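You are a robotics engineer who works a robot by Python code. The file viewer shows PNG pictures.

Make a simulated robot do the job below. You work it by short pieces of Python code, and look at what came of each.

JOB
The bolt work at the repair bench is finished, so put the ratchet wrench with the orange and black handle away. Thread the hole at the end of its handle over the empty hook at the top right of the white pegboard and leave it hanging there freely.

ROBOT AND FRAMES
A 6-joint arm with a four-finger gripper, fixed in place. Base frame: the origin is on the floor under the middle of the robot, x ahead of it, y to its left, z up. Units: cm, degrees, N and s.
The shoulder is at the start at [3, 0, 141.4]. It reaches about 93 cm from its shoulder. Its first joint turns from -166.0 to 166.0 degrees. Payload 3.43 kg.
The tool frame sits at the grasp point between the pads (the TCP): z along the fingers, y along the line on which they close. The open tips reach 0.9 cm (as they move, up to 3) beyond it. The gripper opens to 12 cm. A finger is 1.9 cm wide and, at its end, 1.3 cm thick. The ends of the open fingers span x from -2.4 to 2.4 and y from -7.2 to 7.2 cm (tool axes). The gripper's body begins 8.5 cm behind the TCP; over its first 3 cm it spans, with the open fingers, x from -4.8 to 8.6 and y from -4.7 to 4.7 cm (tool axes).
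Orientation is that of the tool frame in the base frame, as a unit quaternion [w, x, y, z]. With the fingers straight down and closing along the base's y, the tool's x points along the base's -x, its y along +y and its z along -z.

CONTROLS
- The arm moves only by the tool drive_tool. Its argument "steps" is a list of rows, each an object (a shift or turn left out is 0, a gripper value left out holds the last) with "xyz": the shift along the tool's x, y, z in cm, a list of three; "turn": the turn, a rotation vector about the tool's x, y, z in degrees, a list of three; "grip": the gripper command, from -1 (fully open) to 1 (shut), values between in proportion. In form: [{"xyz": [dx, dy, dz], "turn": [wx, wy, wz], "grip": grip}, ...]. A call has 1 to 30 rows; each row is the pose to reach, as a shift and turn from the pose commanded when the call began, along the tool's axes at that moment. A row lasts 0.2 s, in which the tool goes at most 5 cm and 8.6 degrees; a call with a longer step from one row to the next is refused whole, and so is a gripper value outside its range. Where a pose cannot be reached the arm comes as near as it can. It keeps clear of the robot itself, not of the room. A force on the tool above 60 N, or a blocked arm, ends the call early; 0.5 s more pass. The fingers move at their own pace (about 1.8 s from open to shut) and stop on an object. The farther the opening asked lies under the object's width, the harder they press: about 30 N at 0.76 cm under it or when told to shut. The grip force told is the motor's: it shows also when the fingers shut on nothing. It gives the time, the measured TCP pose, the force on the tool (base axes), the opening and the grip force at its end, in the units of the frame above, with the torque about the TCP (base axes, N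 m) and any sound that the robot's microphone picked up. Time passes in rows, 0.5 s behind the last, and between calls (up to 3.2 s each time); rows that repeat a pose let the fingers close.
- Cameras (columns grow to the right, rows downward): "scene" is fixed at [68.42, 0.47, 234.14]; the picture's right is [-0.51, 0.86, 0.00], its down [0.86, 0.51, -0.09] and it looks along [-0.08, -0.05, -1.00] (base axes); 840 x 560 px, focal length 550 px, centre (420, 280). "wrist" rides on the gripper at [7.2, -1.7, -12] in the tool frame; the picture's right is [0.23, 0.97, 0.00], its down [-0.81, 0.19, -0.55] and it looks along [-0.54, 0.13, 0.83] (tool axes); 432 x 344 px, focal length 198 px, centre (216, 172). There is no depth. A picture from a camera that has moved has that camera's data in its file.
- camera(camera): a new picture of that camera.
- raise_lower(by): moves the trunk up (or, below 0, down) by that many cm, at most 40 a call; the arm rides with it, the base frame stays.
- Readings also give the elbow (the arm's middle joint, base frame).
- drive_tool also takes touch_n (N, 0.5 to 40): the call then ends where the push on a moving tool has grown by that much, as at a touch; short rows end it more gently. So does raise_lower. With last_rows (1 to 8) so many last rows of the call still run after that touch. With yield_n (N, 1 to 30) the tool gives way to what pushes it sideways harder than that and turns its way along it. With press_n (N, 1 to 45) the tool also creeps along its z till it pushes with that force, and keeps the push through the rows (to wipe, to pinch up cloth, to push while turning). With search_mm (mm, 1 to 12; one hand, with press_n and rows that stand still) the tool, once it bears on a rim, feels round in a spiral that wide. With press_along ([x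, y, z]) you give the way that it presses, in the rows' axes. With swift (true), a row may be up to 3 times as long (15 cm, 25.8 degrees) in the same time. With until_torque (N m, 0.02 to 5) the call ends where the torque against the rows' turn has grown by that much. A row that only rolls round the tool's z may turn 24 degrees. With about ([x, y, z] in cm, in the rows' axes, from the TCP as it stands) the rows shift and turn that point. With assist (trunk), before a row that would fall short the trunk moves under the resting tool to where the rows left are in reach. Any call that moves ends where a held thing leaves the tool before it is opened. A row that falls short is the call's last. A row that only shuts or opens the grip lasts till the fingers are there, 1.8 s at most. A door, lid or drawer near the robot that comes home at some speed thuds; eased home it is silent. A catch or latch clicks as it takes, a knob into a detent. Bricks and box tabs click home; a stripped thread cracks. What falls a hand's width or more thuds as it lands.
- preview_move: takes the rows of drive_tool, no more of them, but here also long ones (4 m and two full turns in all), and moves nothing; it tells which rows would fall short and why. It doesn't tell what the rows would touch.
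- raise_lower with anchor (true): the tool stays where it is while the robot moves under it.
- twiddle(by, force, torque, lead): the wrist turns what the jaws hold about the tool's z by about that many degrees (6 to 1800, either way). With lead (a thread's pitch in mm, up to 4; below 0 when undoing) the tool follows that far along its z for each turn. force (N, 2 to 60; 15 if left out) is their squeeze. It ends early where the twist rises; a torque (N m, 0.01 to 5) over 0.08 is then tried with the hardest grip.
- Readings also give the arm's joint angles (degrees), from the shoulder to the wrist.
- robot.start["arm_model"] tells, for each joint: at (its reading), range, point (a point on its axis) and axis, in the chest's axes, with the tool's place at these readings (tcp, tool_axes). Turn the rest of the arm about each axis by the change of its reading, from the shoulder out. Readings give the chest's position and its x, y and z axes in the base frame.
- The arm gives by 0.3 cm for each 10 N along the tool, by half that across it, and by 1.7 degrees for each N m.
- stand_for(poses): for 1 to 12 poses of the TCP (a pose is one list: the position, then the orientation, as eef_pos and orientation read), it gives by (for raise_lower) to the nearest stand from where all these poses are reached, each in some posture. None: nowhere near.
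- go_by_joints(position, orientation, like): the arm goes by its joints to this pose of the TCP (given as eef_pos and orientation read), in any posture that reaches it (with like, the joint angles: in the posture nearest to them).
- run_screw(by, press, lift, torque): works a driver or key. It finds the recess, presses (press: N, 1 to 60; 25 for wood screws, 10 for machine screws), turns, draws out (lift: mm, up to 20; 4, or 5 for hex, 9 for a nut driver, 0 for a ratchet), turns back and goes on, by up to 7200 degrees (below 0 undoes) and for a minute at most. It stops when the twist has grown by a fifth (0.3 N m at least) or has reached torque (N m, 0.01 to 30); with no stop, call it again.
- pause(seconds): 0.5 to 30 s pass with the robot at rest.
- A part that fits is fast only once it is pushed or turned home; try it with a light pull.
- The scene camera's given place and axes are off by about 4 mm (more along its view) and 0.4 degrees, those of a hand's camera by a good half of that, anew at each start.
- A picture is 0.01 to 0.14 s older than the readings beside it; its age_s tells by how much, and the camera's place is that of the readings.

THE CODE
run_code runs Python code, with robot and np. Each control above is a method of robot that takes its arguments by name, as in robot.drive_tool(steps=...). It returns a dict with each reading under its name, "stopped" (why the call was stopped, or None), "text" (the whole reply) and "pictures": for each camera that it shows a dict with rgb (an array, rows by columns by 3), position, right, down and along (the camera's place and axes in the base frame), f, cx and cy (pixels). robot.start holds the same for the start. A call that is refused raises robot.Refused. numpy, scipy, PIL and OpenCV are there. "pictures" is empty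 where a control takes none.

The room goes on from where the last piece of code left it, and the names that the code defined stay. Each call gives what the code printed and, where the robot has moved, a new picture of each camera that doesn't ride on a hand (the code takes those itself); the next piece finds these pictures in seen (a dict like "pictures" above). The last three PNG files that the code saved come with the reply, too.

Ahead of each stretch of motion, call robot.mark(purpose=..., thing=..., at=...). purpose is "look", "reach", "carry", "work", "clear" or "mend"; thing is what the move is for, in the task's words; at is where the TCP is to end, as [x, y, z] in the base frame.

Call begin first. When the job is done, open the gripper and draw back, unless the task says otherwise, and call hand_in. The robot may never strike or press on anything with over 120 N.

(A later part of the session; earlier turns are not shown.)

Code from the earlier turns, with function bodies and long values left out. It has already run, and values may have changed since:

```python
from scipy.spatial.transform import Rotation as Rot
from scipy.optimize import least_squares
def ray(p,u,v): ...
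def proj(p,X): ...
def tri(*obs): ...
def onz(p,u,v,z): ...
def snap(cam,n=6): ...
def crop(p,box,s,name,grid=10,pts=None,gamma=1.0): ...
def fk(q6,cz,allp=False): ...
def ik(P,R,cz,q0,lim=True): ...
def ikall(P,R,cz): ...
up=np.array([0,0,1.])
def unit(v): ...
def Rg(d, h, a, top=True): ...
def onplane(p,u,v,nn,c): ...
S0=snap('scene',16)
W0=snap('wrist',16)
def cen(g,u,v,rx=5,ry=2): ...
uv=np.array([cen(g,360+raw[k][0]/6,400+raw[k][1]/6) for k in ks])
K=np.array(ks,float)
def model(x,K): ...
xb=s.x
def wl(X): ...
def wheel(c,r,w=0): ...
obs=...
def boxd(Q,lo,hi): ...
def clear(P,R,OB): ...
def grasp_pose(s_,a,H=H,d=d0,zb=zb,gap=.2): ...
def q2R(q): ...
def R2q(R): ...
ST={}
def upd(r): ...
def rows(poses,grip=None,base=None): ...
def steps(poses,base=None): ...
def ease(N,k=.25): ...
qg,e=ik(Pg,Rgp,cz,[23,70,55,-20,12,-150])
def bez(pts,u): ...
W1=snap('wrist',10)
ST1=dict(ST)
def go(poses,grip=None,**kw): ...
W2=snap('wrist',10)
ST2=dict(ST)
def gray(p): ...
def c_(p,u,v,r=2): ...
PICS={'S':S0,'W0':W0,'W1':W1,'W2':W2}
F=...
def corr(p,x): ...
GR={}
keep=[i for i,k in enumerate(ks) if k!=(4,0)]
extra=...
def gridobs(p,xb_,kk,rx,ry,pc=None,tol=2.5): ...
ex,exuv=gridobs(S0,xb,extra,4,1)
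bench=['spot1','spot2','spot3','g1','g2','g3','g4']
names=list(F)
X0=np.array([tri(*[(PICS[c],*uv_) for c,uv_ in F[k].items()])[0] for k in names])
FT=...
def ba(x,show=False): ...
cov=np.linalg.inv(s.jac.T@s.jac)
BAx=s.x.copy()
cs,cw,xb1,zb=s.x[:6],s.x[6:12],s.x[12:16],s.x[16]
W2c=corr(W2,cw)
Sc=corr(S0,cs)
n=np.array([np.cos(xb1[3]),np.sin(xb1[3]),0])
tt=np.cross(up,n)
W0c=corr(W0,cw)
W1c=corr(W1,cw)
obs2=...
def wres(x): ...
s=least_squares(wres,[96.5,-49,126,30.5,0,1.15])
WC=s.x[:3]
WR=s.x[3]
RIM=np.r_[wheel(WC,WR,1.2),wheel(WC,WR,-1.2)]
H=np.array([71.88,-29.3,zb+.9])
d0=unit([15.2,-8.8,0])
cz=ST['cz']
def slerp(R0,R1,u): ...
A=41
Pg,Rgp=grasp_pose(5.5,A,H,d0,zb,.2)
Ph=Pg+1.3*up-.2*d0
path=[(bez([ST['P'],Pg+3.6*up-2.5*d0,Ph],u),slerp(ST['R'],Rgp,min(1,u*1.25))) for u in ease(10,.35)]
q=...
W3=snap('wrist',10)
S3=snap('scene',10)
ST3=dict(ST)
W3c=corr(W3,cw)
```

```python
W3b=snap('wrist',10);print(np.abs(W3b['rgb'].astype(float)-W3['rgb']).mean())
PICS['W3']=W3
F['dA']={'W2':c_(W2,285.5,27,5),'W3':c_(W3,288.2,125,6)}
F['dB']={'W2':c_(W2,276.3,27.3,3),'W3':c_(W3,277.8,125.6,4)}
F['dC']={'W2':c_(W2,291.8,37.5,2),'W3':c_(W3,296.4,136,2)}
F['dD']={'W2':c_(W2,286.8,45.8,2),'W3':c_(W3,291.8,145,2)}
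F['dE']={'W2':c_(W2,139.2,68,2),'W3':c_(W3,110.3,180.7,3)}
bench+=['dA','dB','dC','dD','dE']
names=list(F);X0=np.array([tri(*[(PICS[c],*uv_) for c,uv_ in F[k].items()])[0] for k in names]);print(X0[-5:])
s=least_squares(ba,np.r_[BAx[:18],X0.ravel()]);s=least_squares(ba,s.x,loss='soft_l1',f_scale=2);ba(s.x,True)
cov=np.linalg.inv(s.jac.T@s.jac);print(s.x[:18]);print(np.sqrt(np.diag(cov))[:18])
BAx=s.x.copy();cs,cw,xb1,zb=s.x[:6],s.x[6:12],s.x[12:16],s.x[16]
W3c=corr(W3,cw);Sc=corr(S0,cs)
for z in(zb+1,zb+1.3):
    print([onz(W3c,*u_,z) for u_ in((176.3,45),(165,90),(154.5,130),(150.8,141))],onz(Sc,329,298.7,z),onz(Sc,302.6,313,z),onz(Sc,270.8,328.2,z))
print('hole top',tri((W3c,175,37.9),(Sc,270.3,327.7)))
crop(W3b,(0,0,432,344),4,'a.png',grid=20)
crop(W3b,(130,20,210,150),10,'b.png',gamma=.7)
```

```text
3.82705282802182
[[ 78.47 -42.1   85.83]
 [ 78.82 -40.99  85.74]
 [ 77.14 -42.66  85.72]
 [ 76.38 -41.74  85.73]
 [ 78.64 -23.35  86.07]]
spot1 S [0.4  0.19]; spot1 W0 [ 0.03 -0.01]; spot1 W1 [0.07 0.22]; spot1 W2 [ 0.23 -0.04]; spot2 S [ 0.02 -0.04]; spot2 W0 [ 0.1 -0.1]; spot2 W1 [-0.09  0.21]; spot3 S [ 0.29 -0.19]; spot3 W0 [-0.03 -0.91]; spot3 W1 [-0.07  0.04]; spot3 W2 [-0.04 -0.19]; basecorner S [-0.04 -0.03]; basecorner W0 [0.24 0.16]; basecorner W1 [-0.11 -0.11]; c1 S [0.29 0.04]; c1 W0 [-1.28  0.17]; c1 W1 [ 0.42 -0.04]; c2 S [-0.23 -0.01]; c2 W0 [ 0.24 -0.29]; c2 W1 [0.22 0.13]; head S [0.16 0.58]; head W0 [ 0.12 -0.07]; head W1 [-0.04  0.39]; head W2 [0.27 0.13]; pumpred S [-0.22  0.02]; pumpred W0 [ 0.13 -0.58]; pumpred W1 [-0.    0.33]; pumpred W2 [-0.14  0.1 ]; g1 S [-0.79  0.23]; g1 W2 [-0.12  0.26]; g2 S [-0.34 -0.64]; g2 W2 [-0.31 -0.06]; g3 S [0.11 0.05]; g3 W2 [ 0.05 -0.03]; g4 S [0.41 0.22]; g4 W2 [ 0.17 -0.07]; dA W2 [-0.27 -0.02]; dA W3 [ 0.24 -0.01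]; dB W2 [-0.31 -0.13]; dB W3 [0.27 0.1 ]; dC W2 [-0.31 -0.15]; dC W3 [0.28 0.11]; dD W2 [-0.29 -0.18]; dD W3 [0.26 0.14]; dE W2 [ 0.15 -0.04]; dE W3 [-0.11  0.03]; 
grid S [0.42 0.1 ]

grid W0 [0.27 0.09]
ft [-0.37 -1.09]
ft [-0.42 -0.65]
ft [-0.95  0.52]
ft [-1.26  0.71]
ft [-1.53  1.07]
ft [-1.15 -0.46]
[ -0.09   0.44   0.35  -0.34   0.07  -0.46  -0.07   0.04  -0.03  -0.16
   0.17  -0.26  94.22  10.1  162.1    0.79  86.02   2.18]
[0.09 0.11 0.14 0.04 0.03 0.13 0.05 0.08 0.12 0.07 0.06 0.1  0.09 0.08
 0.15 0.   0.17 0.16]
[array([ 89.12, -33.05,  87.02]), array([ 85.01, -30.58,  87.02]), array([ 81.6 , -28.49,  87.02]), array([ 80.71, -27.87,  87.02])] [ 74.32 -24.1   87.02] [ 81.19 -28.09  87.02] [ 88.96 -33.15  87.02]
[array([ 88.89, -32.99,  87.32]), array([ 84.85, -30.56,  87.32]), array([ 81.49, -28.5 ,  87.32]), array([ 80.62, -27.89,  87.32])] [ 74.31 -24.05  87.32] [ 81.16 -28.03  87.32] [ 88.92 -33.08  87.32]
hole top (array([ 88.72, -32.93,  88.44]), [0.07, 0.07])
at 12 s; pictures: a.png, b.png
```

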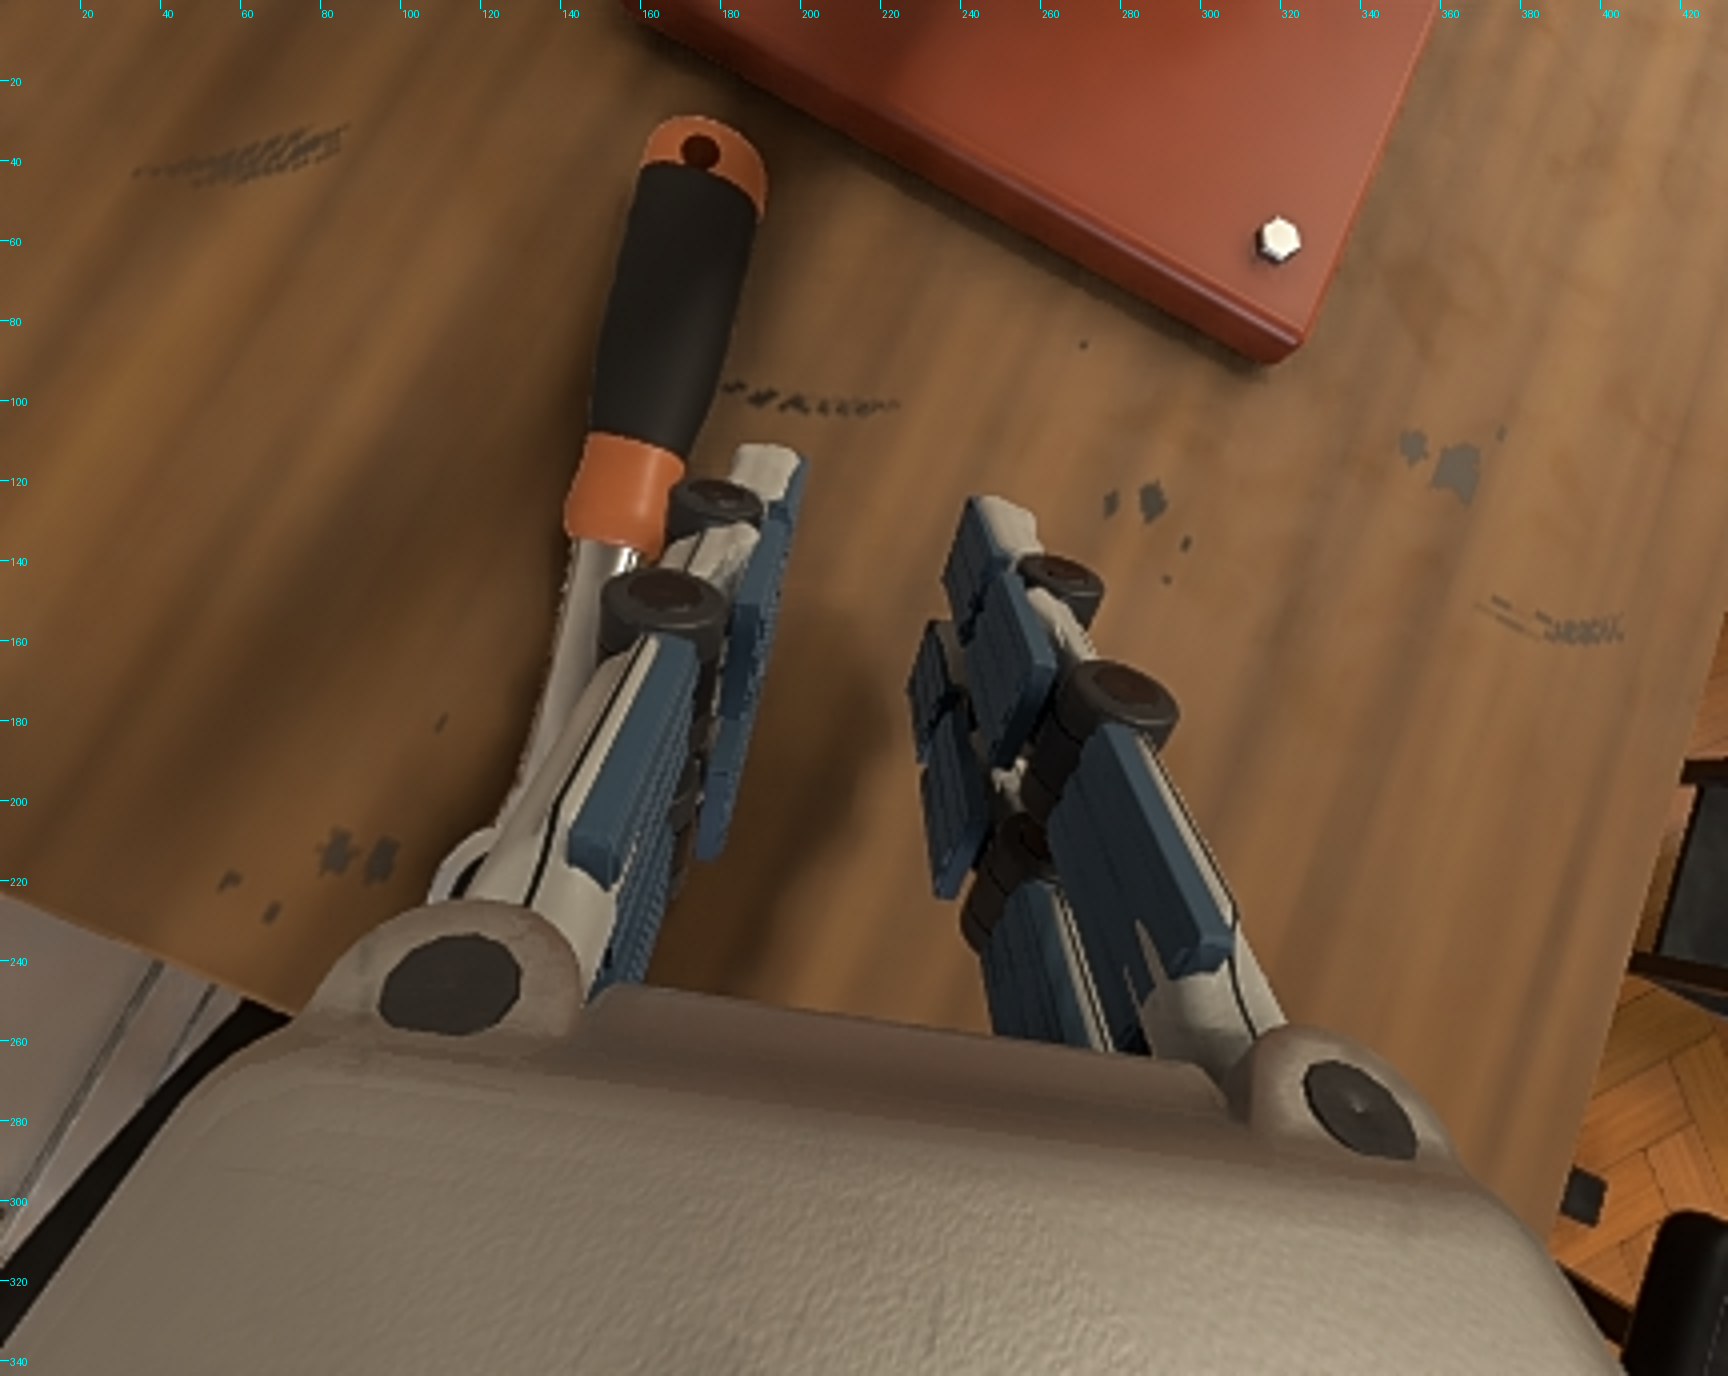

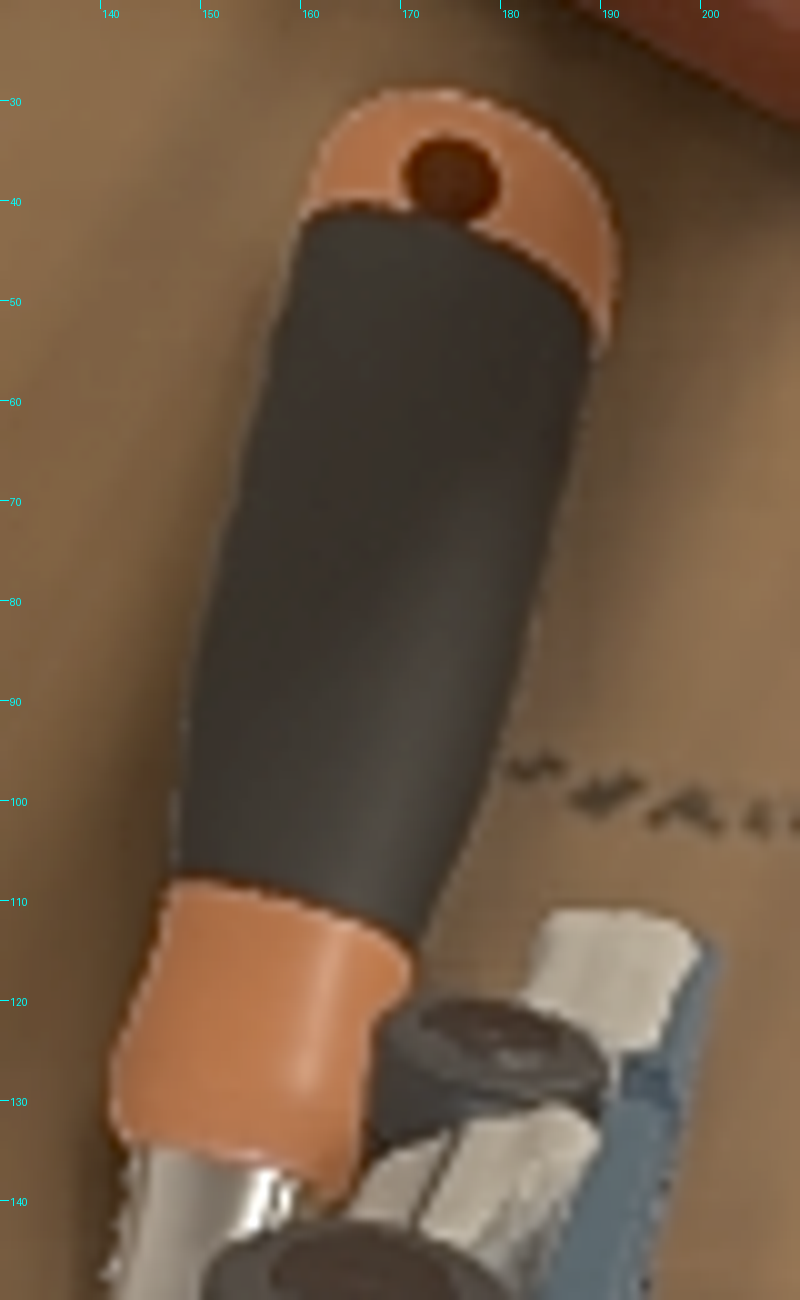

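```python
zb=86.0
H=np.array([74.25,-24.03,zb+.7]);E=np.array([88.8,-32.93,zb+1.2]);d0=unit((E-H)*[1,1,0]);print(np.degrees(np.arctan2(d0[1],d0[0])),np.linalg.norm(E-H))
lat=np.cross(up,d0)
# width profile from the silhouette
for l,r_ in(((141.2,129),(166,134.5)),((144.5,118),(167.7,122.5)),((147.3,108),(171,114)),((147.7,100),(175,106)),((148.5,90),(179.2,97)),((150.2,80),(182.3,87)),((155.8,60),(186.8,67)),((160.2,42),(191.7,49))):
    a_,b_=onz(W3c,*l,zb+1.05),onz(W3c,*r_,zb+1.05);print(round(((a_+b_)/2-H)@d0,2),round((a_-b_)@lat,2),round(((a_+b_)/2-H)@lat,2))
for s_ in(5.5,9.7):
  for a in(38,41,44,47):
    P,R=grasp_pose(s_,a,H,d0,zb,.2);print(s_,a,P,clear(P,R,RIM),ik(P,R,cz,qg))
```

```text
-31.453452125202745 17.063484403837332
8.41 2.23 0.05
9.52 2.09 0.1
10.45 2.18 0.04
11.25 2.51 0.03
12.22 2.85 0.02
13.24 2.99 0.04
15.35 2.94 0.06
17.3 3.02 0.06
5.5 38 [ 78.98 -26.92  90.04] [9.56 3.5  6.7  6.63] (array([  16.79,   74.79,   42.3 ,  -19.91,   27.24, -150.49]), np.float64(7.081376825704031e-12))
5.5 41 [ 78.81 -26.82  90.04] [10.15  4.18  7.38  7.41] (array([  16.52,   72.57,   48.66,  -28.1 ,   21.04, -142.13]), np.float64(3.347590900265723e-11))
5.5 44 [ 78.64 -26.71  90.03] [10.68  4.84  8.07  8.19] (array([  16.25,   71.02,   53.78,  -41.2 ,   16.06, -128.86]), np.float64(3.894842288300153e-12))
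5.5 47 [ 78.47 -26.61  90.  ] [11.08  5.46  8.81  9.01] (array([  15.99,   69.96,   58.04,  -62.08,   12.76, -107.83]), np.float64(5.18112974322783e-14))
9.7 38 [ 82.56 -29.11  90.04] [6.54 0.46 4.75 3.29] (array([  17.73,   89.17,   12.44,  -12.71,   40.42, -159.58]), np.float64(1.4937919499133623))
9.7 41 [ 82.39 -29.01  90.04] [7.08 1.06 5.09 4.12] (array([  17.46,   89.73,   12.44,  -14.77,   38.07, -157.7 ]), np.float64(0.5729084090096583))
9.7 44 [ 82.22 -28.9   90.03] [7.66 1.74 5.58 4.91] (array([  17.19,   84.77,   24.22,  -20.37,   29.46, -151.71]), np.float64(4.3931209454406896e-14))
9.7 47 [ 82.05 -28.8   90.  ] [8.22 2.39 6.13 5.68] (array([  16.95,   80.53,   34.95,  -30.5 ,   21.16, -141.2 ]), np.float64(1.2646611801082028e-11))
at 12 s; pictures: none, as the robot has not moved
```

```python
A=46;H=H+.05*lat
Pg,Rgp=grasp_pose(9.6,A,H,d0,zb,.2)
P0,R0=ST['P'].copy(),ST['R'].copy()
cr=np.array([-2.4,0,3.]);C0=P0+R0@cr;Cg=Pg+Rgp@cr
def W_(s_,l_,h_): return np.r_[(H+s_*d0+l_*lat)[:2],zb+h_]
path=[]
for u in ease(11,.3):
    R=slerp(R0,Rgp,min(1,u*1.4));C=bez([C0,C0+1.5*up+.8*lat,W_(4.6,.3,3.0),W_(8.2,0,2.4),Cg+.45*up],u);path.append((C-R@cr,R))
q=ST['q']
for P,R in path:
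    q,e=ik(P,R,cz,q);C=P+R@cr;print(P,clear(P,R,RIM),q.round(),np.array([(C-H)@d0,(C-H)@lat,C[2]-zb]))
assert min(clear(P,R,RIM)[2] for P,R in path)>4.2
gr=[.5-.25*u for u in ease(11,.3)]
pv=robot.preview_move(steps=rows(path,gr));print(pv['text'])
assert 'every row is in reach' in pv['text']
robot.mark(purpose='reach',thing='ratchet wrench',at=Pg.tolist())
go(path,gr)
W4=snap('wrist',10);S4=snap('scene',10);ST4=dict(ST)
W4c=corr(W4,cw)
crop(W4,(100,30,340,260),6,'a.png',pts=proj(W4c,np.array([W_(s_,0,1) for s_ in(0,3,5.5,7.85,17.1)]+[ST['P']+ST['R']@[fx,fy*ST['r']['width']/2,2.85] for fx in(-2.4,2.4) for fy in(-1,1)])))
crop(S4,(230,190,400,340),7,'b.png')
```

```text
[ 76.41 -31.76  91.66] [8.67 2.7  4.45 6.  ] [  22.   69.   53.  -17.   18. -158.] [ 6.02 -5.49  1.82]
[ 76.57 -31.32  92.02] [8.57 2.62 4.5  6.03] [  21.   68.   54.  -19.   17. -155.] [ 5.96 -5.03  2.18]
[ 76.92 -30.45  92.36] [8.54 2.67 4.91 6.12] [  20.   68.   55.  -23.   17. -150.] [ 5.86 -4.11  2.52]
[ 77.46 -29.44  92.54] [8.55 2.79 5.24 6.23] [  19.   68.   55.  -28.   16. -144.] [ 5.86 -2.98  2.71]
[ 78.14 -28.6   92.54] [8.5  2.81 5.57 6.29] [  18.   68.   55.  -33.   16. -139.] [ 6.06 -1.91  2.71]
[ 78.94 -28.06  92.39] [8.4  2.7  5.86 6.26] [  17.   70.   53.  -36.   17. -136.] [ 6.52 -1.03  2.57]
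[ 79.81 -27.87  92.09] [8.25 2.5  6.02 6.07] [  17.   71.   50.  -37.   17. -134.] [ 7.22 -0.43  2.28]
[ 80.7  -28.03  91.65] [8.   2.27 5.96 5.69] [  17.   74.   45.  -34.   19. -137.] [ 8.08 -0.1   1.84]
[ 81.46 -28.39  91.11] [7.81 1.96 5.82 5.37] [  17.   77.   39.  -30.   21. -141.] [ 8.91 -0.    1.3 ]
[ 81.91 -28.66  90.65] [7.78 1.93 5.75 5.2 ] [  17.   80.   35.  -28.   23. -144.] [9.44 0.   0.84]
[ 82.05 -28.74  90.46] [7.8  1.95 5.77 5.19] [  17.   81.   33.  -27.   23. -145.] [9.6  0.   0.65]
every row is in reach
time_s: 14.2
eef_pos: [81.91, -28.87, 90.44]
orientation: [0.108, 0.886, -0.247, 0.377]
wrist_force: [-0.6, 0.3, 0.6]
moment: [0.01, 0.02, 0.0]
width: 4.31
grip_force: 0.1
joint angles: [17.0, 79.9, 0.0, 35.0, -28.5, 22.4, -143.5]
elbow: [37.07, -10.28, 117.89]
joints allow a turn about the tool's z of: [310.0, -30.0]
trunk travel left (down, up): [-6.6, 37.4]
chest position: [-0.01, -0.05, 115.45]
chest axes: [[1.0, 0.0, -0.0001], [0.0, 1.0, 0.0], [0.0001, 0.0, 1.0]]
err [-0.14 -0.13 -0.02] [-0.35 -0.    0.17]
at 14 s; pictures: scene, a.png, b.png
```

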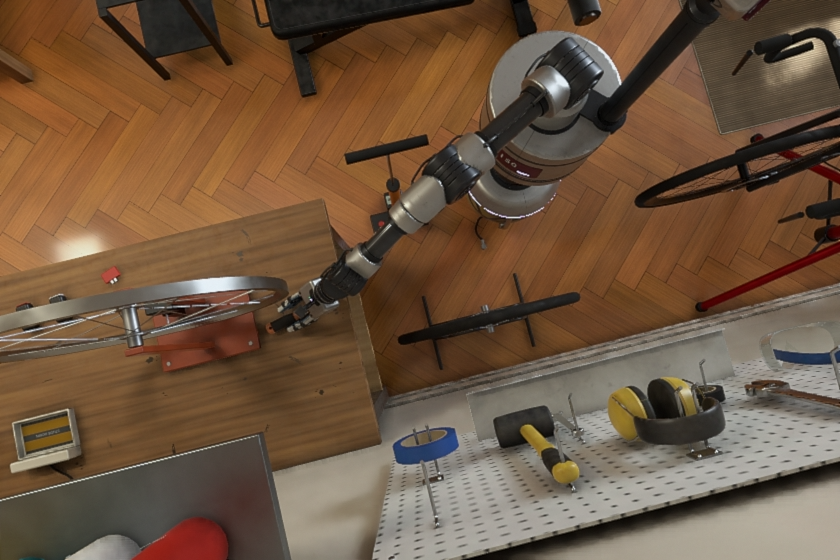

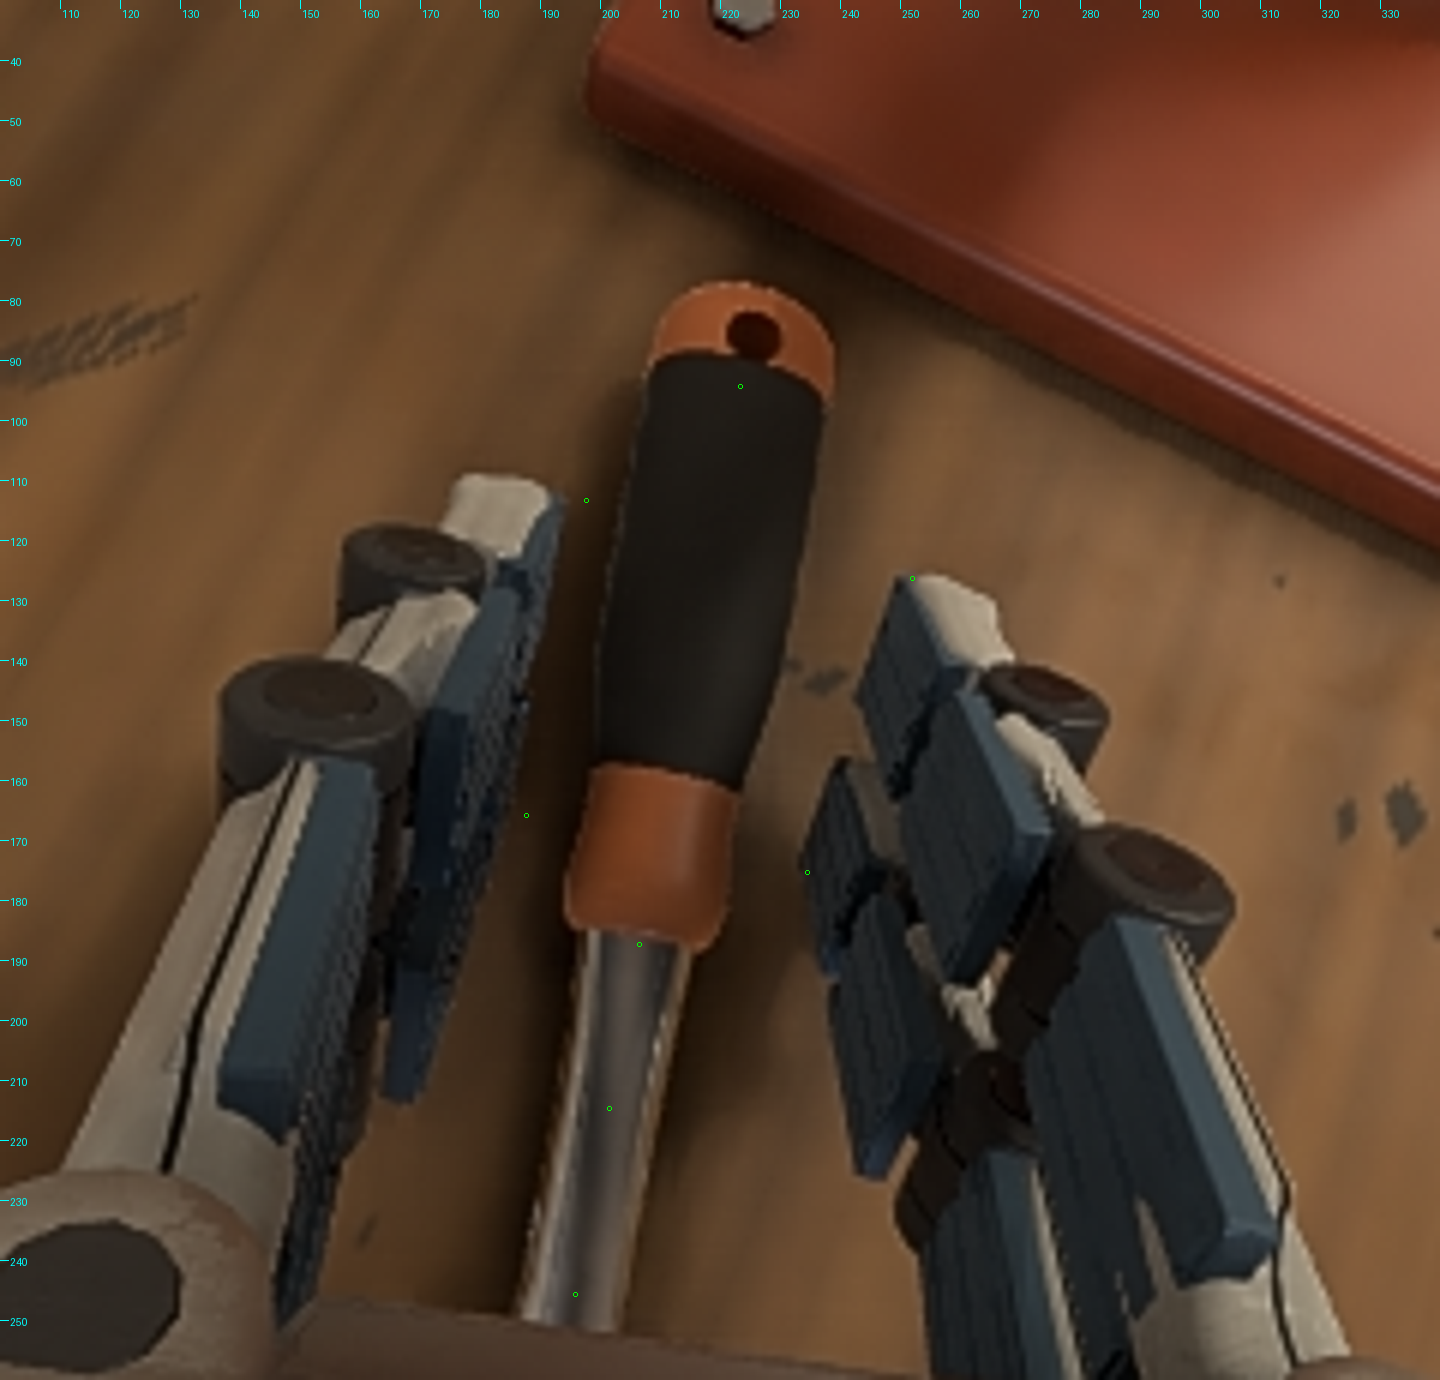

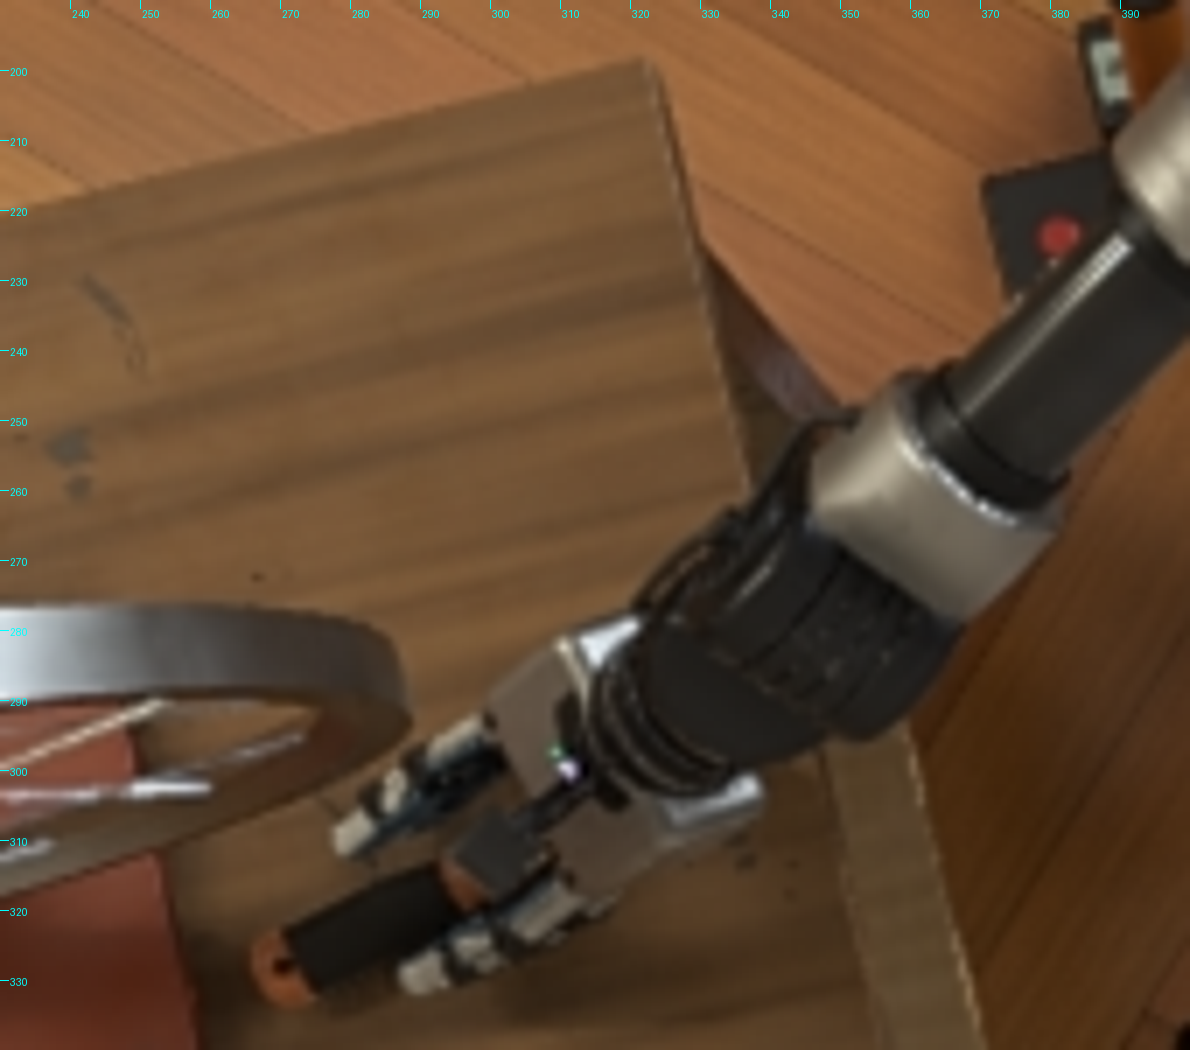

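```python
for st,p in((ST1,W1),(ST2,W2),(ST3,W3),(ST4,W4)):
    print(st['R'].T@(p['position']-st['P']),(st['R'].T@np.c_[p['right'],p['down'],p['along']]).ravel().round(4).tolist())
ST['cmd']=path[-1]
Pg2=Pg-.03*up
r=go([(Pg2+.3*up,Rgp),(Pg2+.12*up,Rgp),(Pg2,Rgp),(Pg2,Rgp)],[.25,.25,.25,1],touch_n=5)
W5=snap('wrist',10);ST5=dict(ST)
crop(W5,(100,30,340,260),6,'a.png')
```

```text
[  7.27  -1.68 -11.97] [0.2301, -0.8107, -0.5384, 0.9731, 0.1935, 0.1246, 0.0031, -0.5526, 0.8335]
[  7.1   -1.52 -12.01] [0.2293, -0.8125, -0.5361, 0.9734, 0.191, 0.1269, -0.0007, -0.5508, 0.8345]
[  7.19  -1.67 -11.85] [0.2329, -0.8114, -0.5361, 0.9725, 0.1922, 0.1315, -0.0036, -0.552, 0.8338]
[  7.23  -1.83 -11.95] [0.2298, -0.8108, -0.5384, 0.9733, 0.1922, 0.1262, 0.0012, -0.5528, 0.8332]
time_s: 15.9
eef_pos: [81.74, -28.78, 89.86]
orientation: [0.108, 0.886, -0.248, 0.377]
wrist_force: [-0.2, -0.4, -0.4]
moment: [0.01, 0.02, -0.03]
width: 2.33
grip_force: 29.4
joint angles: [17.0, 80.4, 0.0, 34.8, -29.0, 22.0, -143.0]
elbow: [36.88, -10.47, 117.71]
joints allow a turn about the tool's z of: [310.0, -30.0]
trunk travel left (down, up): [-6.6, 37.4]
chest position: [-0.02, -0.04, 115.45]
chest axes: [[1.0, 0.0, 0.0], [0.0, 1.0, -0.0001], [0.0, 0.0001, 1.0]]
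err [-0.31 -0.04 -0.12] [-0.3  -0.01  0.07]
at 16 s; pictures: scene, a.png
```

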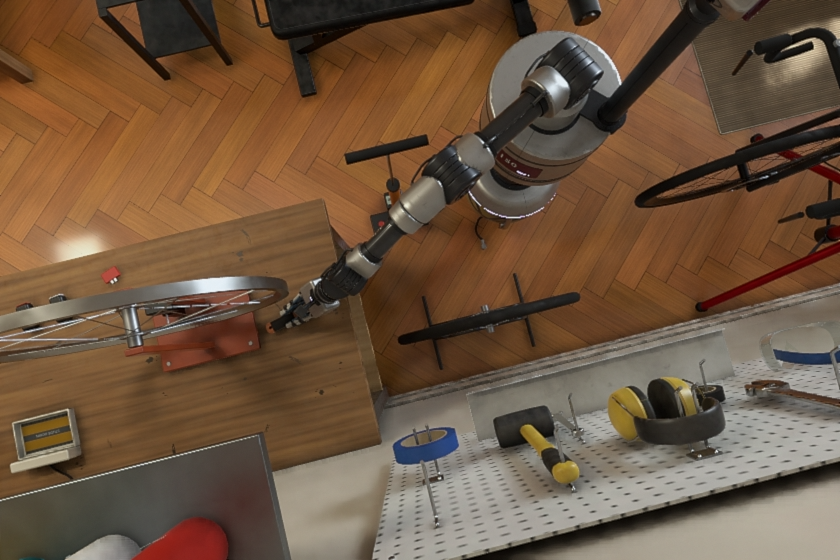

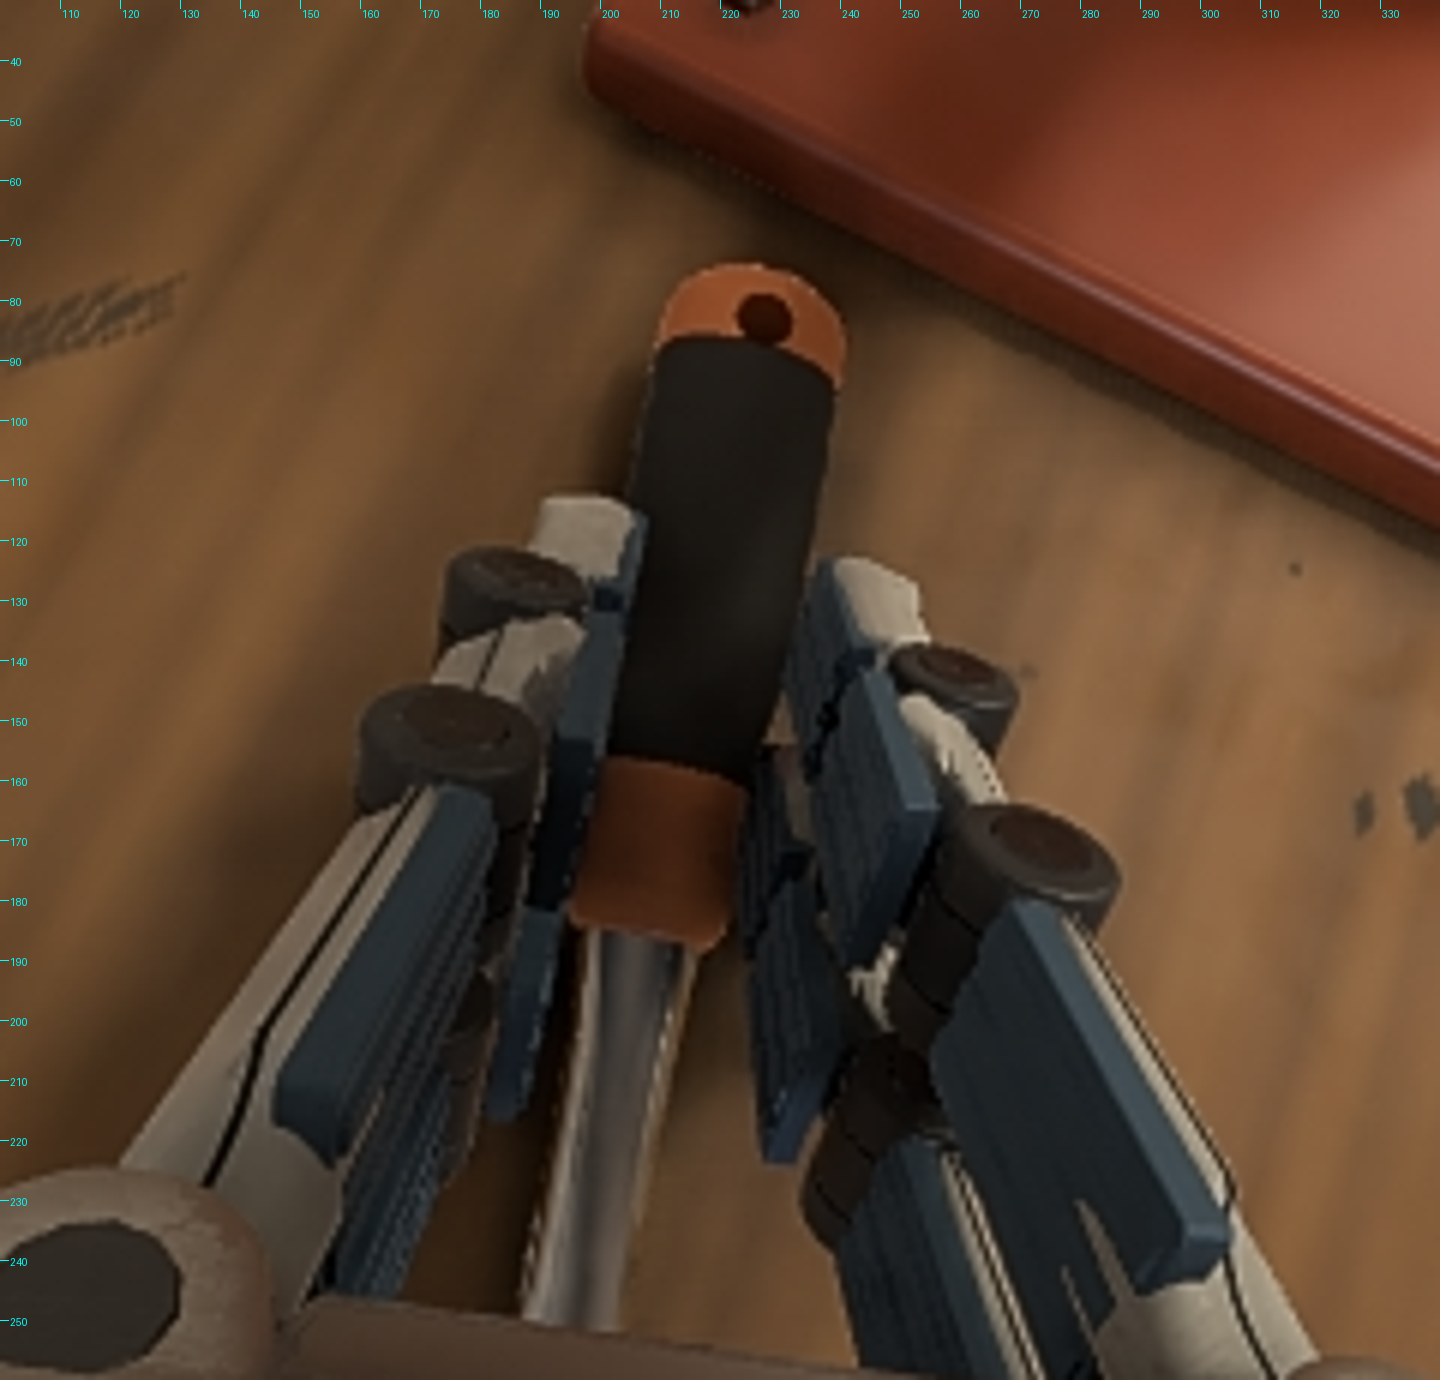

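```python
n=np.array([np.cos(xb1[3]),np.sin(xb1[3]),0]);tt=np.cross(up,n);cb=xb1[:3]@n;B=np.c_[n,tt,up]
tH=wl(model(xb1,np.array([[3.,0]]))[0])[1];print(cb,tH,np.degrees(xb1[3]))
Ms=[(st['R'].T@(p['position']-st['P']),st['R'].T@np.c_[p['right'],p['down'],p['along']]) for st,p in((ST1,W1),(ST2,W2),(ST3,W3),(ST4,W4),(ST5,W5))]
Mp=np.array([7.2,-1.7,-12.]);MR=Rot.from_matrix([m[1] for m in Ms]).mean().as_matrix();print(np.mean([m[0] for m in Ms],0),MR.round(4).tolist())
def toolpose(p):
    R=Rot.from_matrix(np.c_[p['right'],p['down'],p['along']]@MR.T).as_matrix();return p['position']-R@Mp,R
print(toolpose(W3)[0]-Ph,toolpose(W4)[0]-path[-1][0],toolpose(W5)[0]-Pg2)
W5c=corr(W5,cw)
X,e=tri((W3c,175,37.9),(W4c,225.6,86.1),(Sc,270.3,327.7));print(X,e,tri((W3c,175,37.9),(W4c,225.6,86.1)))
P5,R5=toolpose(W5)
ht=onz(W5c,227.5,83,X[2]);hole_top=R5.T@(ht-P5);print(ht,hole_top)
dT=R5.T@unit(E-H);hT=unit(R5.T@-up-dT*(dT@(R5.T@-up)));print(dT,hT)
holeC=hole_top+1.2*hT
def hang(Xw,b,az=0,pt=None):
    # pose that puts tool point pt at wall-frame Xw, hole axis dipping b degrees toward the wall
    b=np.radians(b);n_=Rot.from_rotvec(up*np.radians(az)).apply(n)
    h=n_*np.cos(b)-up*np.sin(b);d=up*np.cos(b)+n_*np.sin(b)
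    R=np.c_[d,h,np.cross(d,h)]@np.c_[dT,hT,np.cross(dT,hT)].T
    return B@np.array(Xw)-R@(holeC if pt is None else pt),R
print('tip',wl(onz(Sc,421.5,460.3,161)),'root',wl(onplane(Sc,436.3,516.5,n,cb-.3)))
for z in(170,185,200): print('shelf',wl(onz(Sc,263,432,z)))
for cz_ in(115.5,125,135,145):
    for Xw,b in(([cb-12,tH,162],30),([cb-8,tH,161],25),([cb-2.5,tH,160],5)):
        q,e=ik(*hang(Xw,b),cz_,[8,55,50,-45,-60,-125]);print(cz_,b,q.round(),round(e,2))
```

```text
73.54839850501537 -52.13668245062963 45.21327059956185
[  7.23  -1.67 -11.92] [[0.2306, -0.8115, -0.5369], [0.9731, 0.1922, 0.1273], [-0.0001, -0.5518, 0.834]]
[ 0.08 -0.11 -0.06] [-0.04 -0.02 -0.04] [-0.13 -0.21 -0.12]
[ 88.79 -32.9   88.36] [0.03, 0.11, 0.13] (array([ 89.02, -32.94,  88.07]), [0.01, 0.01])
[ 88.68 -33.04  88.36] [ 4.38 -0.04  6.74]
[0.71 0.   0.7 ] [-0.7  -0.    0.71]
tip [ 65.33 -52.16 161.  ] root [ 73.25 -52.13 158.97]
shelf [ 55.9  -68.38 170.  ]
shelf [ 54.26 -63.68 185.  ]
shelf [ 52.61 -58.99 200.  ]
115.5 30 [ 15.  45.  29. -82. -58. -81.] 0.0
115.5 25 [ 11.  53.  20. -78. -53. -83.] 0.0
115.5 5 [   2.   66.   12.  -47.  -48. -112.] 2.61
125 30 [  15.   39.   57.  -70.  -63. -105.] 0.0
125 25 [  11.   46.   52.  -63.  -61. -111.] 0.0
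125 5 [   2.   74.   12.  -43.  -55. -118.] 0.69
135 30 [  15.   42.   70.  -64.  -69. -121.] 0.0
135 25 [  11.   49.   63.  -57.  -69. -125.] 0.0
135 5 [   2.   79.   20.  -39.  -65. -127.] 0.0
145 30 [  15.   48.   76.  -60.  -75. -133.] 0.0
145 25 [  11.   56.   67.  -54.  -75. -135.] 0.0
145 5 [   2.   91.   12.  -37.  -69. -130.] 0.28
at 16 s; pictures: none, as the robot has not moved
```

```python
WPTS=np.array([holeC+dT*s_ for s_ in np.arange(-18,1.1,1)])
def wclear(P,R,OB): return np.linalg.norm((P+WPTS@R.T)[:,None]-OB[None],axis=2).min()-1.5
q0,e=ik(Pg2,Rgp,cz,ST['q'])
q1=np.array([8,58,66,-32,8,-142.])
path=[]
for u in ease(12,.4):
    q=q0+(q1-q0)*u;P,R=fk(q,cz);P=P+up*2.5*u*(1-u)**3*4;path.append((P,R))
q=q0
for P,R in path:
    q,e=ik(P,R,cz,q);Wp=P+WPTS@R.T;print(P,clear(P,R,RIM),round(wclear(P,R,RIM),1),q.round(),Wp[[0,-1],2]-zb)
print(steps(path).max(0),np.min([clear(P+up*h,R,RIM) for h in range(22)],0),min(wclear(P+up*h,R,RIM) for h in range(22)))
pv=robot.preview_move(steps=rows(path,None,(Pg2,Rgp)));print(pv['text'])
```

```text
[ 82.13 -28.46  90.36] [7.91 2.14 6.06 5.31] 9.7 [  17.   81.   34.  -27.   23. -144.] [1.17 1.66]
[ 82.35 -27.65  91.33] [7.37 1.89 6.34 4.92] 9.5 [  16.   79.   36.  -27.   22. -145.] [2.1  2.67]
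[ 82.64 -26.37  92.55] [6.89 1.43 6.97 4.63] 9.6 [  16.   76.   39.  -27.   21. -145.] [3.27 3.94]
[ 82.9  -24.74  93.74] [6.63 1.85 8.04 4.74] 10.2 [  15.   74.   42.  -28.   20. -145.] [4.39 5.18]
[ 83.06 -22.92  94.75] [6.76 3.   9.37 5.09] 11.3 [  14.   71.   46.  -28.   18. -144.] [5.33 6.26]
[ 83.09 -21.05  95.63] [ 7.35  4.32 10.79  5.81] 12.6 [  12.   69.   50.  -29.   16. -144.] [6.15 7.21]
[ 82.98 -19.16  96.49] [ 8.21  5.74 12.18  6.84] 14.0 [  11.   67.   53.  -30.   14. -144.] [6.94 8.13]
[ 82.75 -17.25  97.4 ] [ 9.23  7.12 13.6   8.05] 15.3 [  10.   64.   57.  -30.   12. -143.] [7.79 9.09]
[ 82.41 -15.49  98.29] [10.24  8.4  14.93  9.17] 16.5 [   9.   62.   61.  -31.   10. -142.] [ 8.62 10.03]
[ 82.06 -14.08  99.04] [11.09  9.47 15.96 10.13] 17.5 [   9.   60.   64.  -32.    9. -142.] [ 9.33 10.82]
[ 81.79 -13.16  99.53] [11.68 10.13 16.66 10.77] 18.1 [   8.   58.   65.  -32.    8. -142.] [ 9.8  11.34]
[ 81.69 -12.85  99.7 ] [11.89 10.37 16.91 11.  ] 18.3 [   8.   58.   66.  -32.    8. -142.] [ 9.96 11.52]
[2.12 1.96] [ 8.15  9.18 15.75  8.97] 13.397865546296782
every row is in reach
at 16 s; pictures: scene
```

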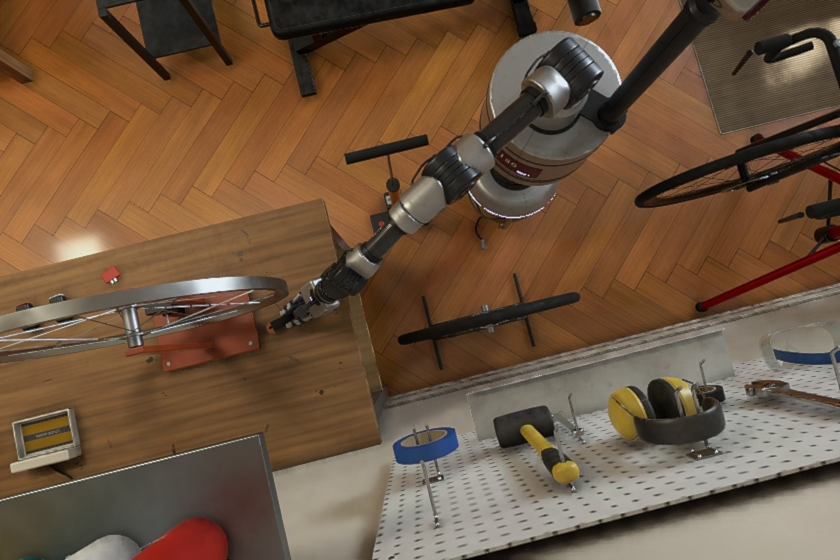

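```python
q1=np.array([10.5,53,73,-32,10,-142.])
path=[]
for u in ease(11,.4):
    q=q0+(q1-q0)*u;P,R=fk(q,cz);P=P+(up*1.3-d0*1.0)*u*(1-u)**3*4;path.append((P,R))
q=q0
for P,R in path:
    q,e=ik(P,R,cz,q);Wp=P+WPTS@R.T;print(P,clear(P,R,RIM),round(wclear(P,R,RIM),1),q.round(),Wp[[0,-1],2]-zb)
print(np.min([clear(P+up*h,R,RIM) for h in range(22)],0),min(wclear(P+up*h,R,RIM) for h in range(22)))
assert np.min([clear(P,R,RIM) for P,R in path])>1.8
Pfin,_=hang([cb-4,tH,160],10)
robot.mark(purpose='carry',thing='ratchet wrench',at=Pfin.tolist())
ST['cmd']=(Pg2,Rgp)
go(path)
W6=snap('wrist',10);ST6=dict(ST)
crop(W6,(100,30,340,260),6,'a.png')
```

```text
[ 82.   -28.44  90.34] [8.   2.21 6.08 5.4 ] 9.7 [  17.   80.   35.  -28.   23. -144.] [1.17 1.64]
[ 81.9 -27.6  91.3] [7.63 2.19 6.39 5.22] 9.5 [  16.   77.   39.  -29.   21. -143.] [2.12 2.6 ]
[ 81.78 -26.36  92.57] [7.24 1.86 6.91 5.02] 9.4 [  16.   74.   43.  -30.   20. -142.] [3.39 3.87]
[ 81.62 -24.89  93.9 ] [7.1  1.83 7.69 5.13] 9.7 [  15.   71.   48.  -30.   18. -142.] [4.72 5.2 ]
[ 81.35 -23.35  95.14] [6.94 2.4  8.62 5.43] 10.3 [  14.   68.   52.  -30.   17. -142.] [5.97 6.44]
[ 80.93 -21.79  96.31] [7.12 3.27 9.62 5.86] 11.0 [  13.   65.   56.  -30.   16. -143.] [7.14 7.6 ]
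[ 80.3  -20.18  97.47] [ 7.58  4.27 10.72  6.61] 11.8 [  12.   61.   61.  -31.   14. -143.] [8.31 8.75]
[ 79.5  -18.62  98.57] [ 8.24  5.31 11.85  7.57] 12.5 [  12.   58.   66.  -31.   12. -142.] [9.42 9.84]
[ 78.7  -17.31  99.48] [ 8.9   6.29 12.84  8.44] 13.2 [  11.   55.   69.  -32.   11. -142.] [10.34 10.74]
[ 78.1  -16.45 100.07] [ 9.41  6.9  13.55  9.14] 13.7 [  11.   54.   72.  -32.   10. -142.] [10.94 11.32]
[ 77.89 -16.15 100.27] [ 9.6   7.14 13.79  9.37] 13.8 [  11.   53.   73.  -32.   10. -142.] [11.15 11.52]
[ 4.07  5.4  12.58  7.24] 9.002775167878962
time_s: 18.6
eef_pos: [77.91, -16.21, 100.11]
orientation: [0.06, 0.907, -0.152, 0.387]
wrist_force: [-0.3, 0.1, -2.0]
moment: [-0.04, -0.11, 0.02]
width: 2.33
grip_force: 29.6
joint angles: [10.4, 52.8, 0.0, 73.9, -38.0, 9.3, -136.2]
elbow: [33.0, -5.6, 134.03]
joints allow a turn about the tool's z of: [310.0, -40.0]
trunk travel left (down, up): [-6.6, 37.4]
chest position: [-0.0, -0.06, 115.45]
chest axes: [[1.0, 0.0, -0.0002], [0.0, 1.0, 0.0001], [0.0002, -0.0001, 1.0]]
err [ 0.02 -0.06 -0.16] [-0.48 -0.27 -0.09]
at 19 s; pictures: scene, a.png
```

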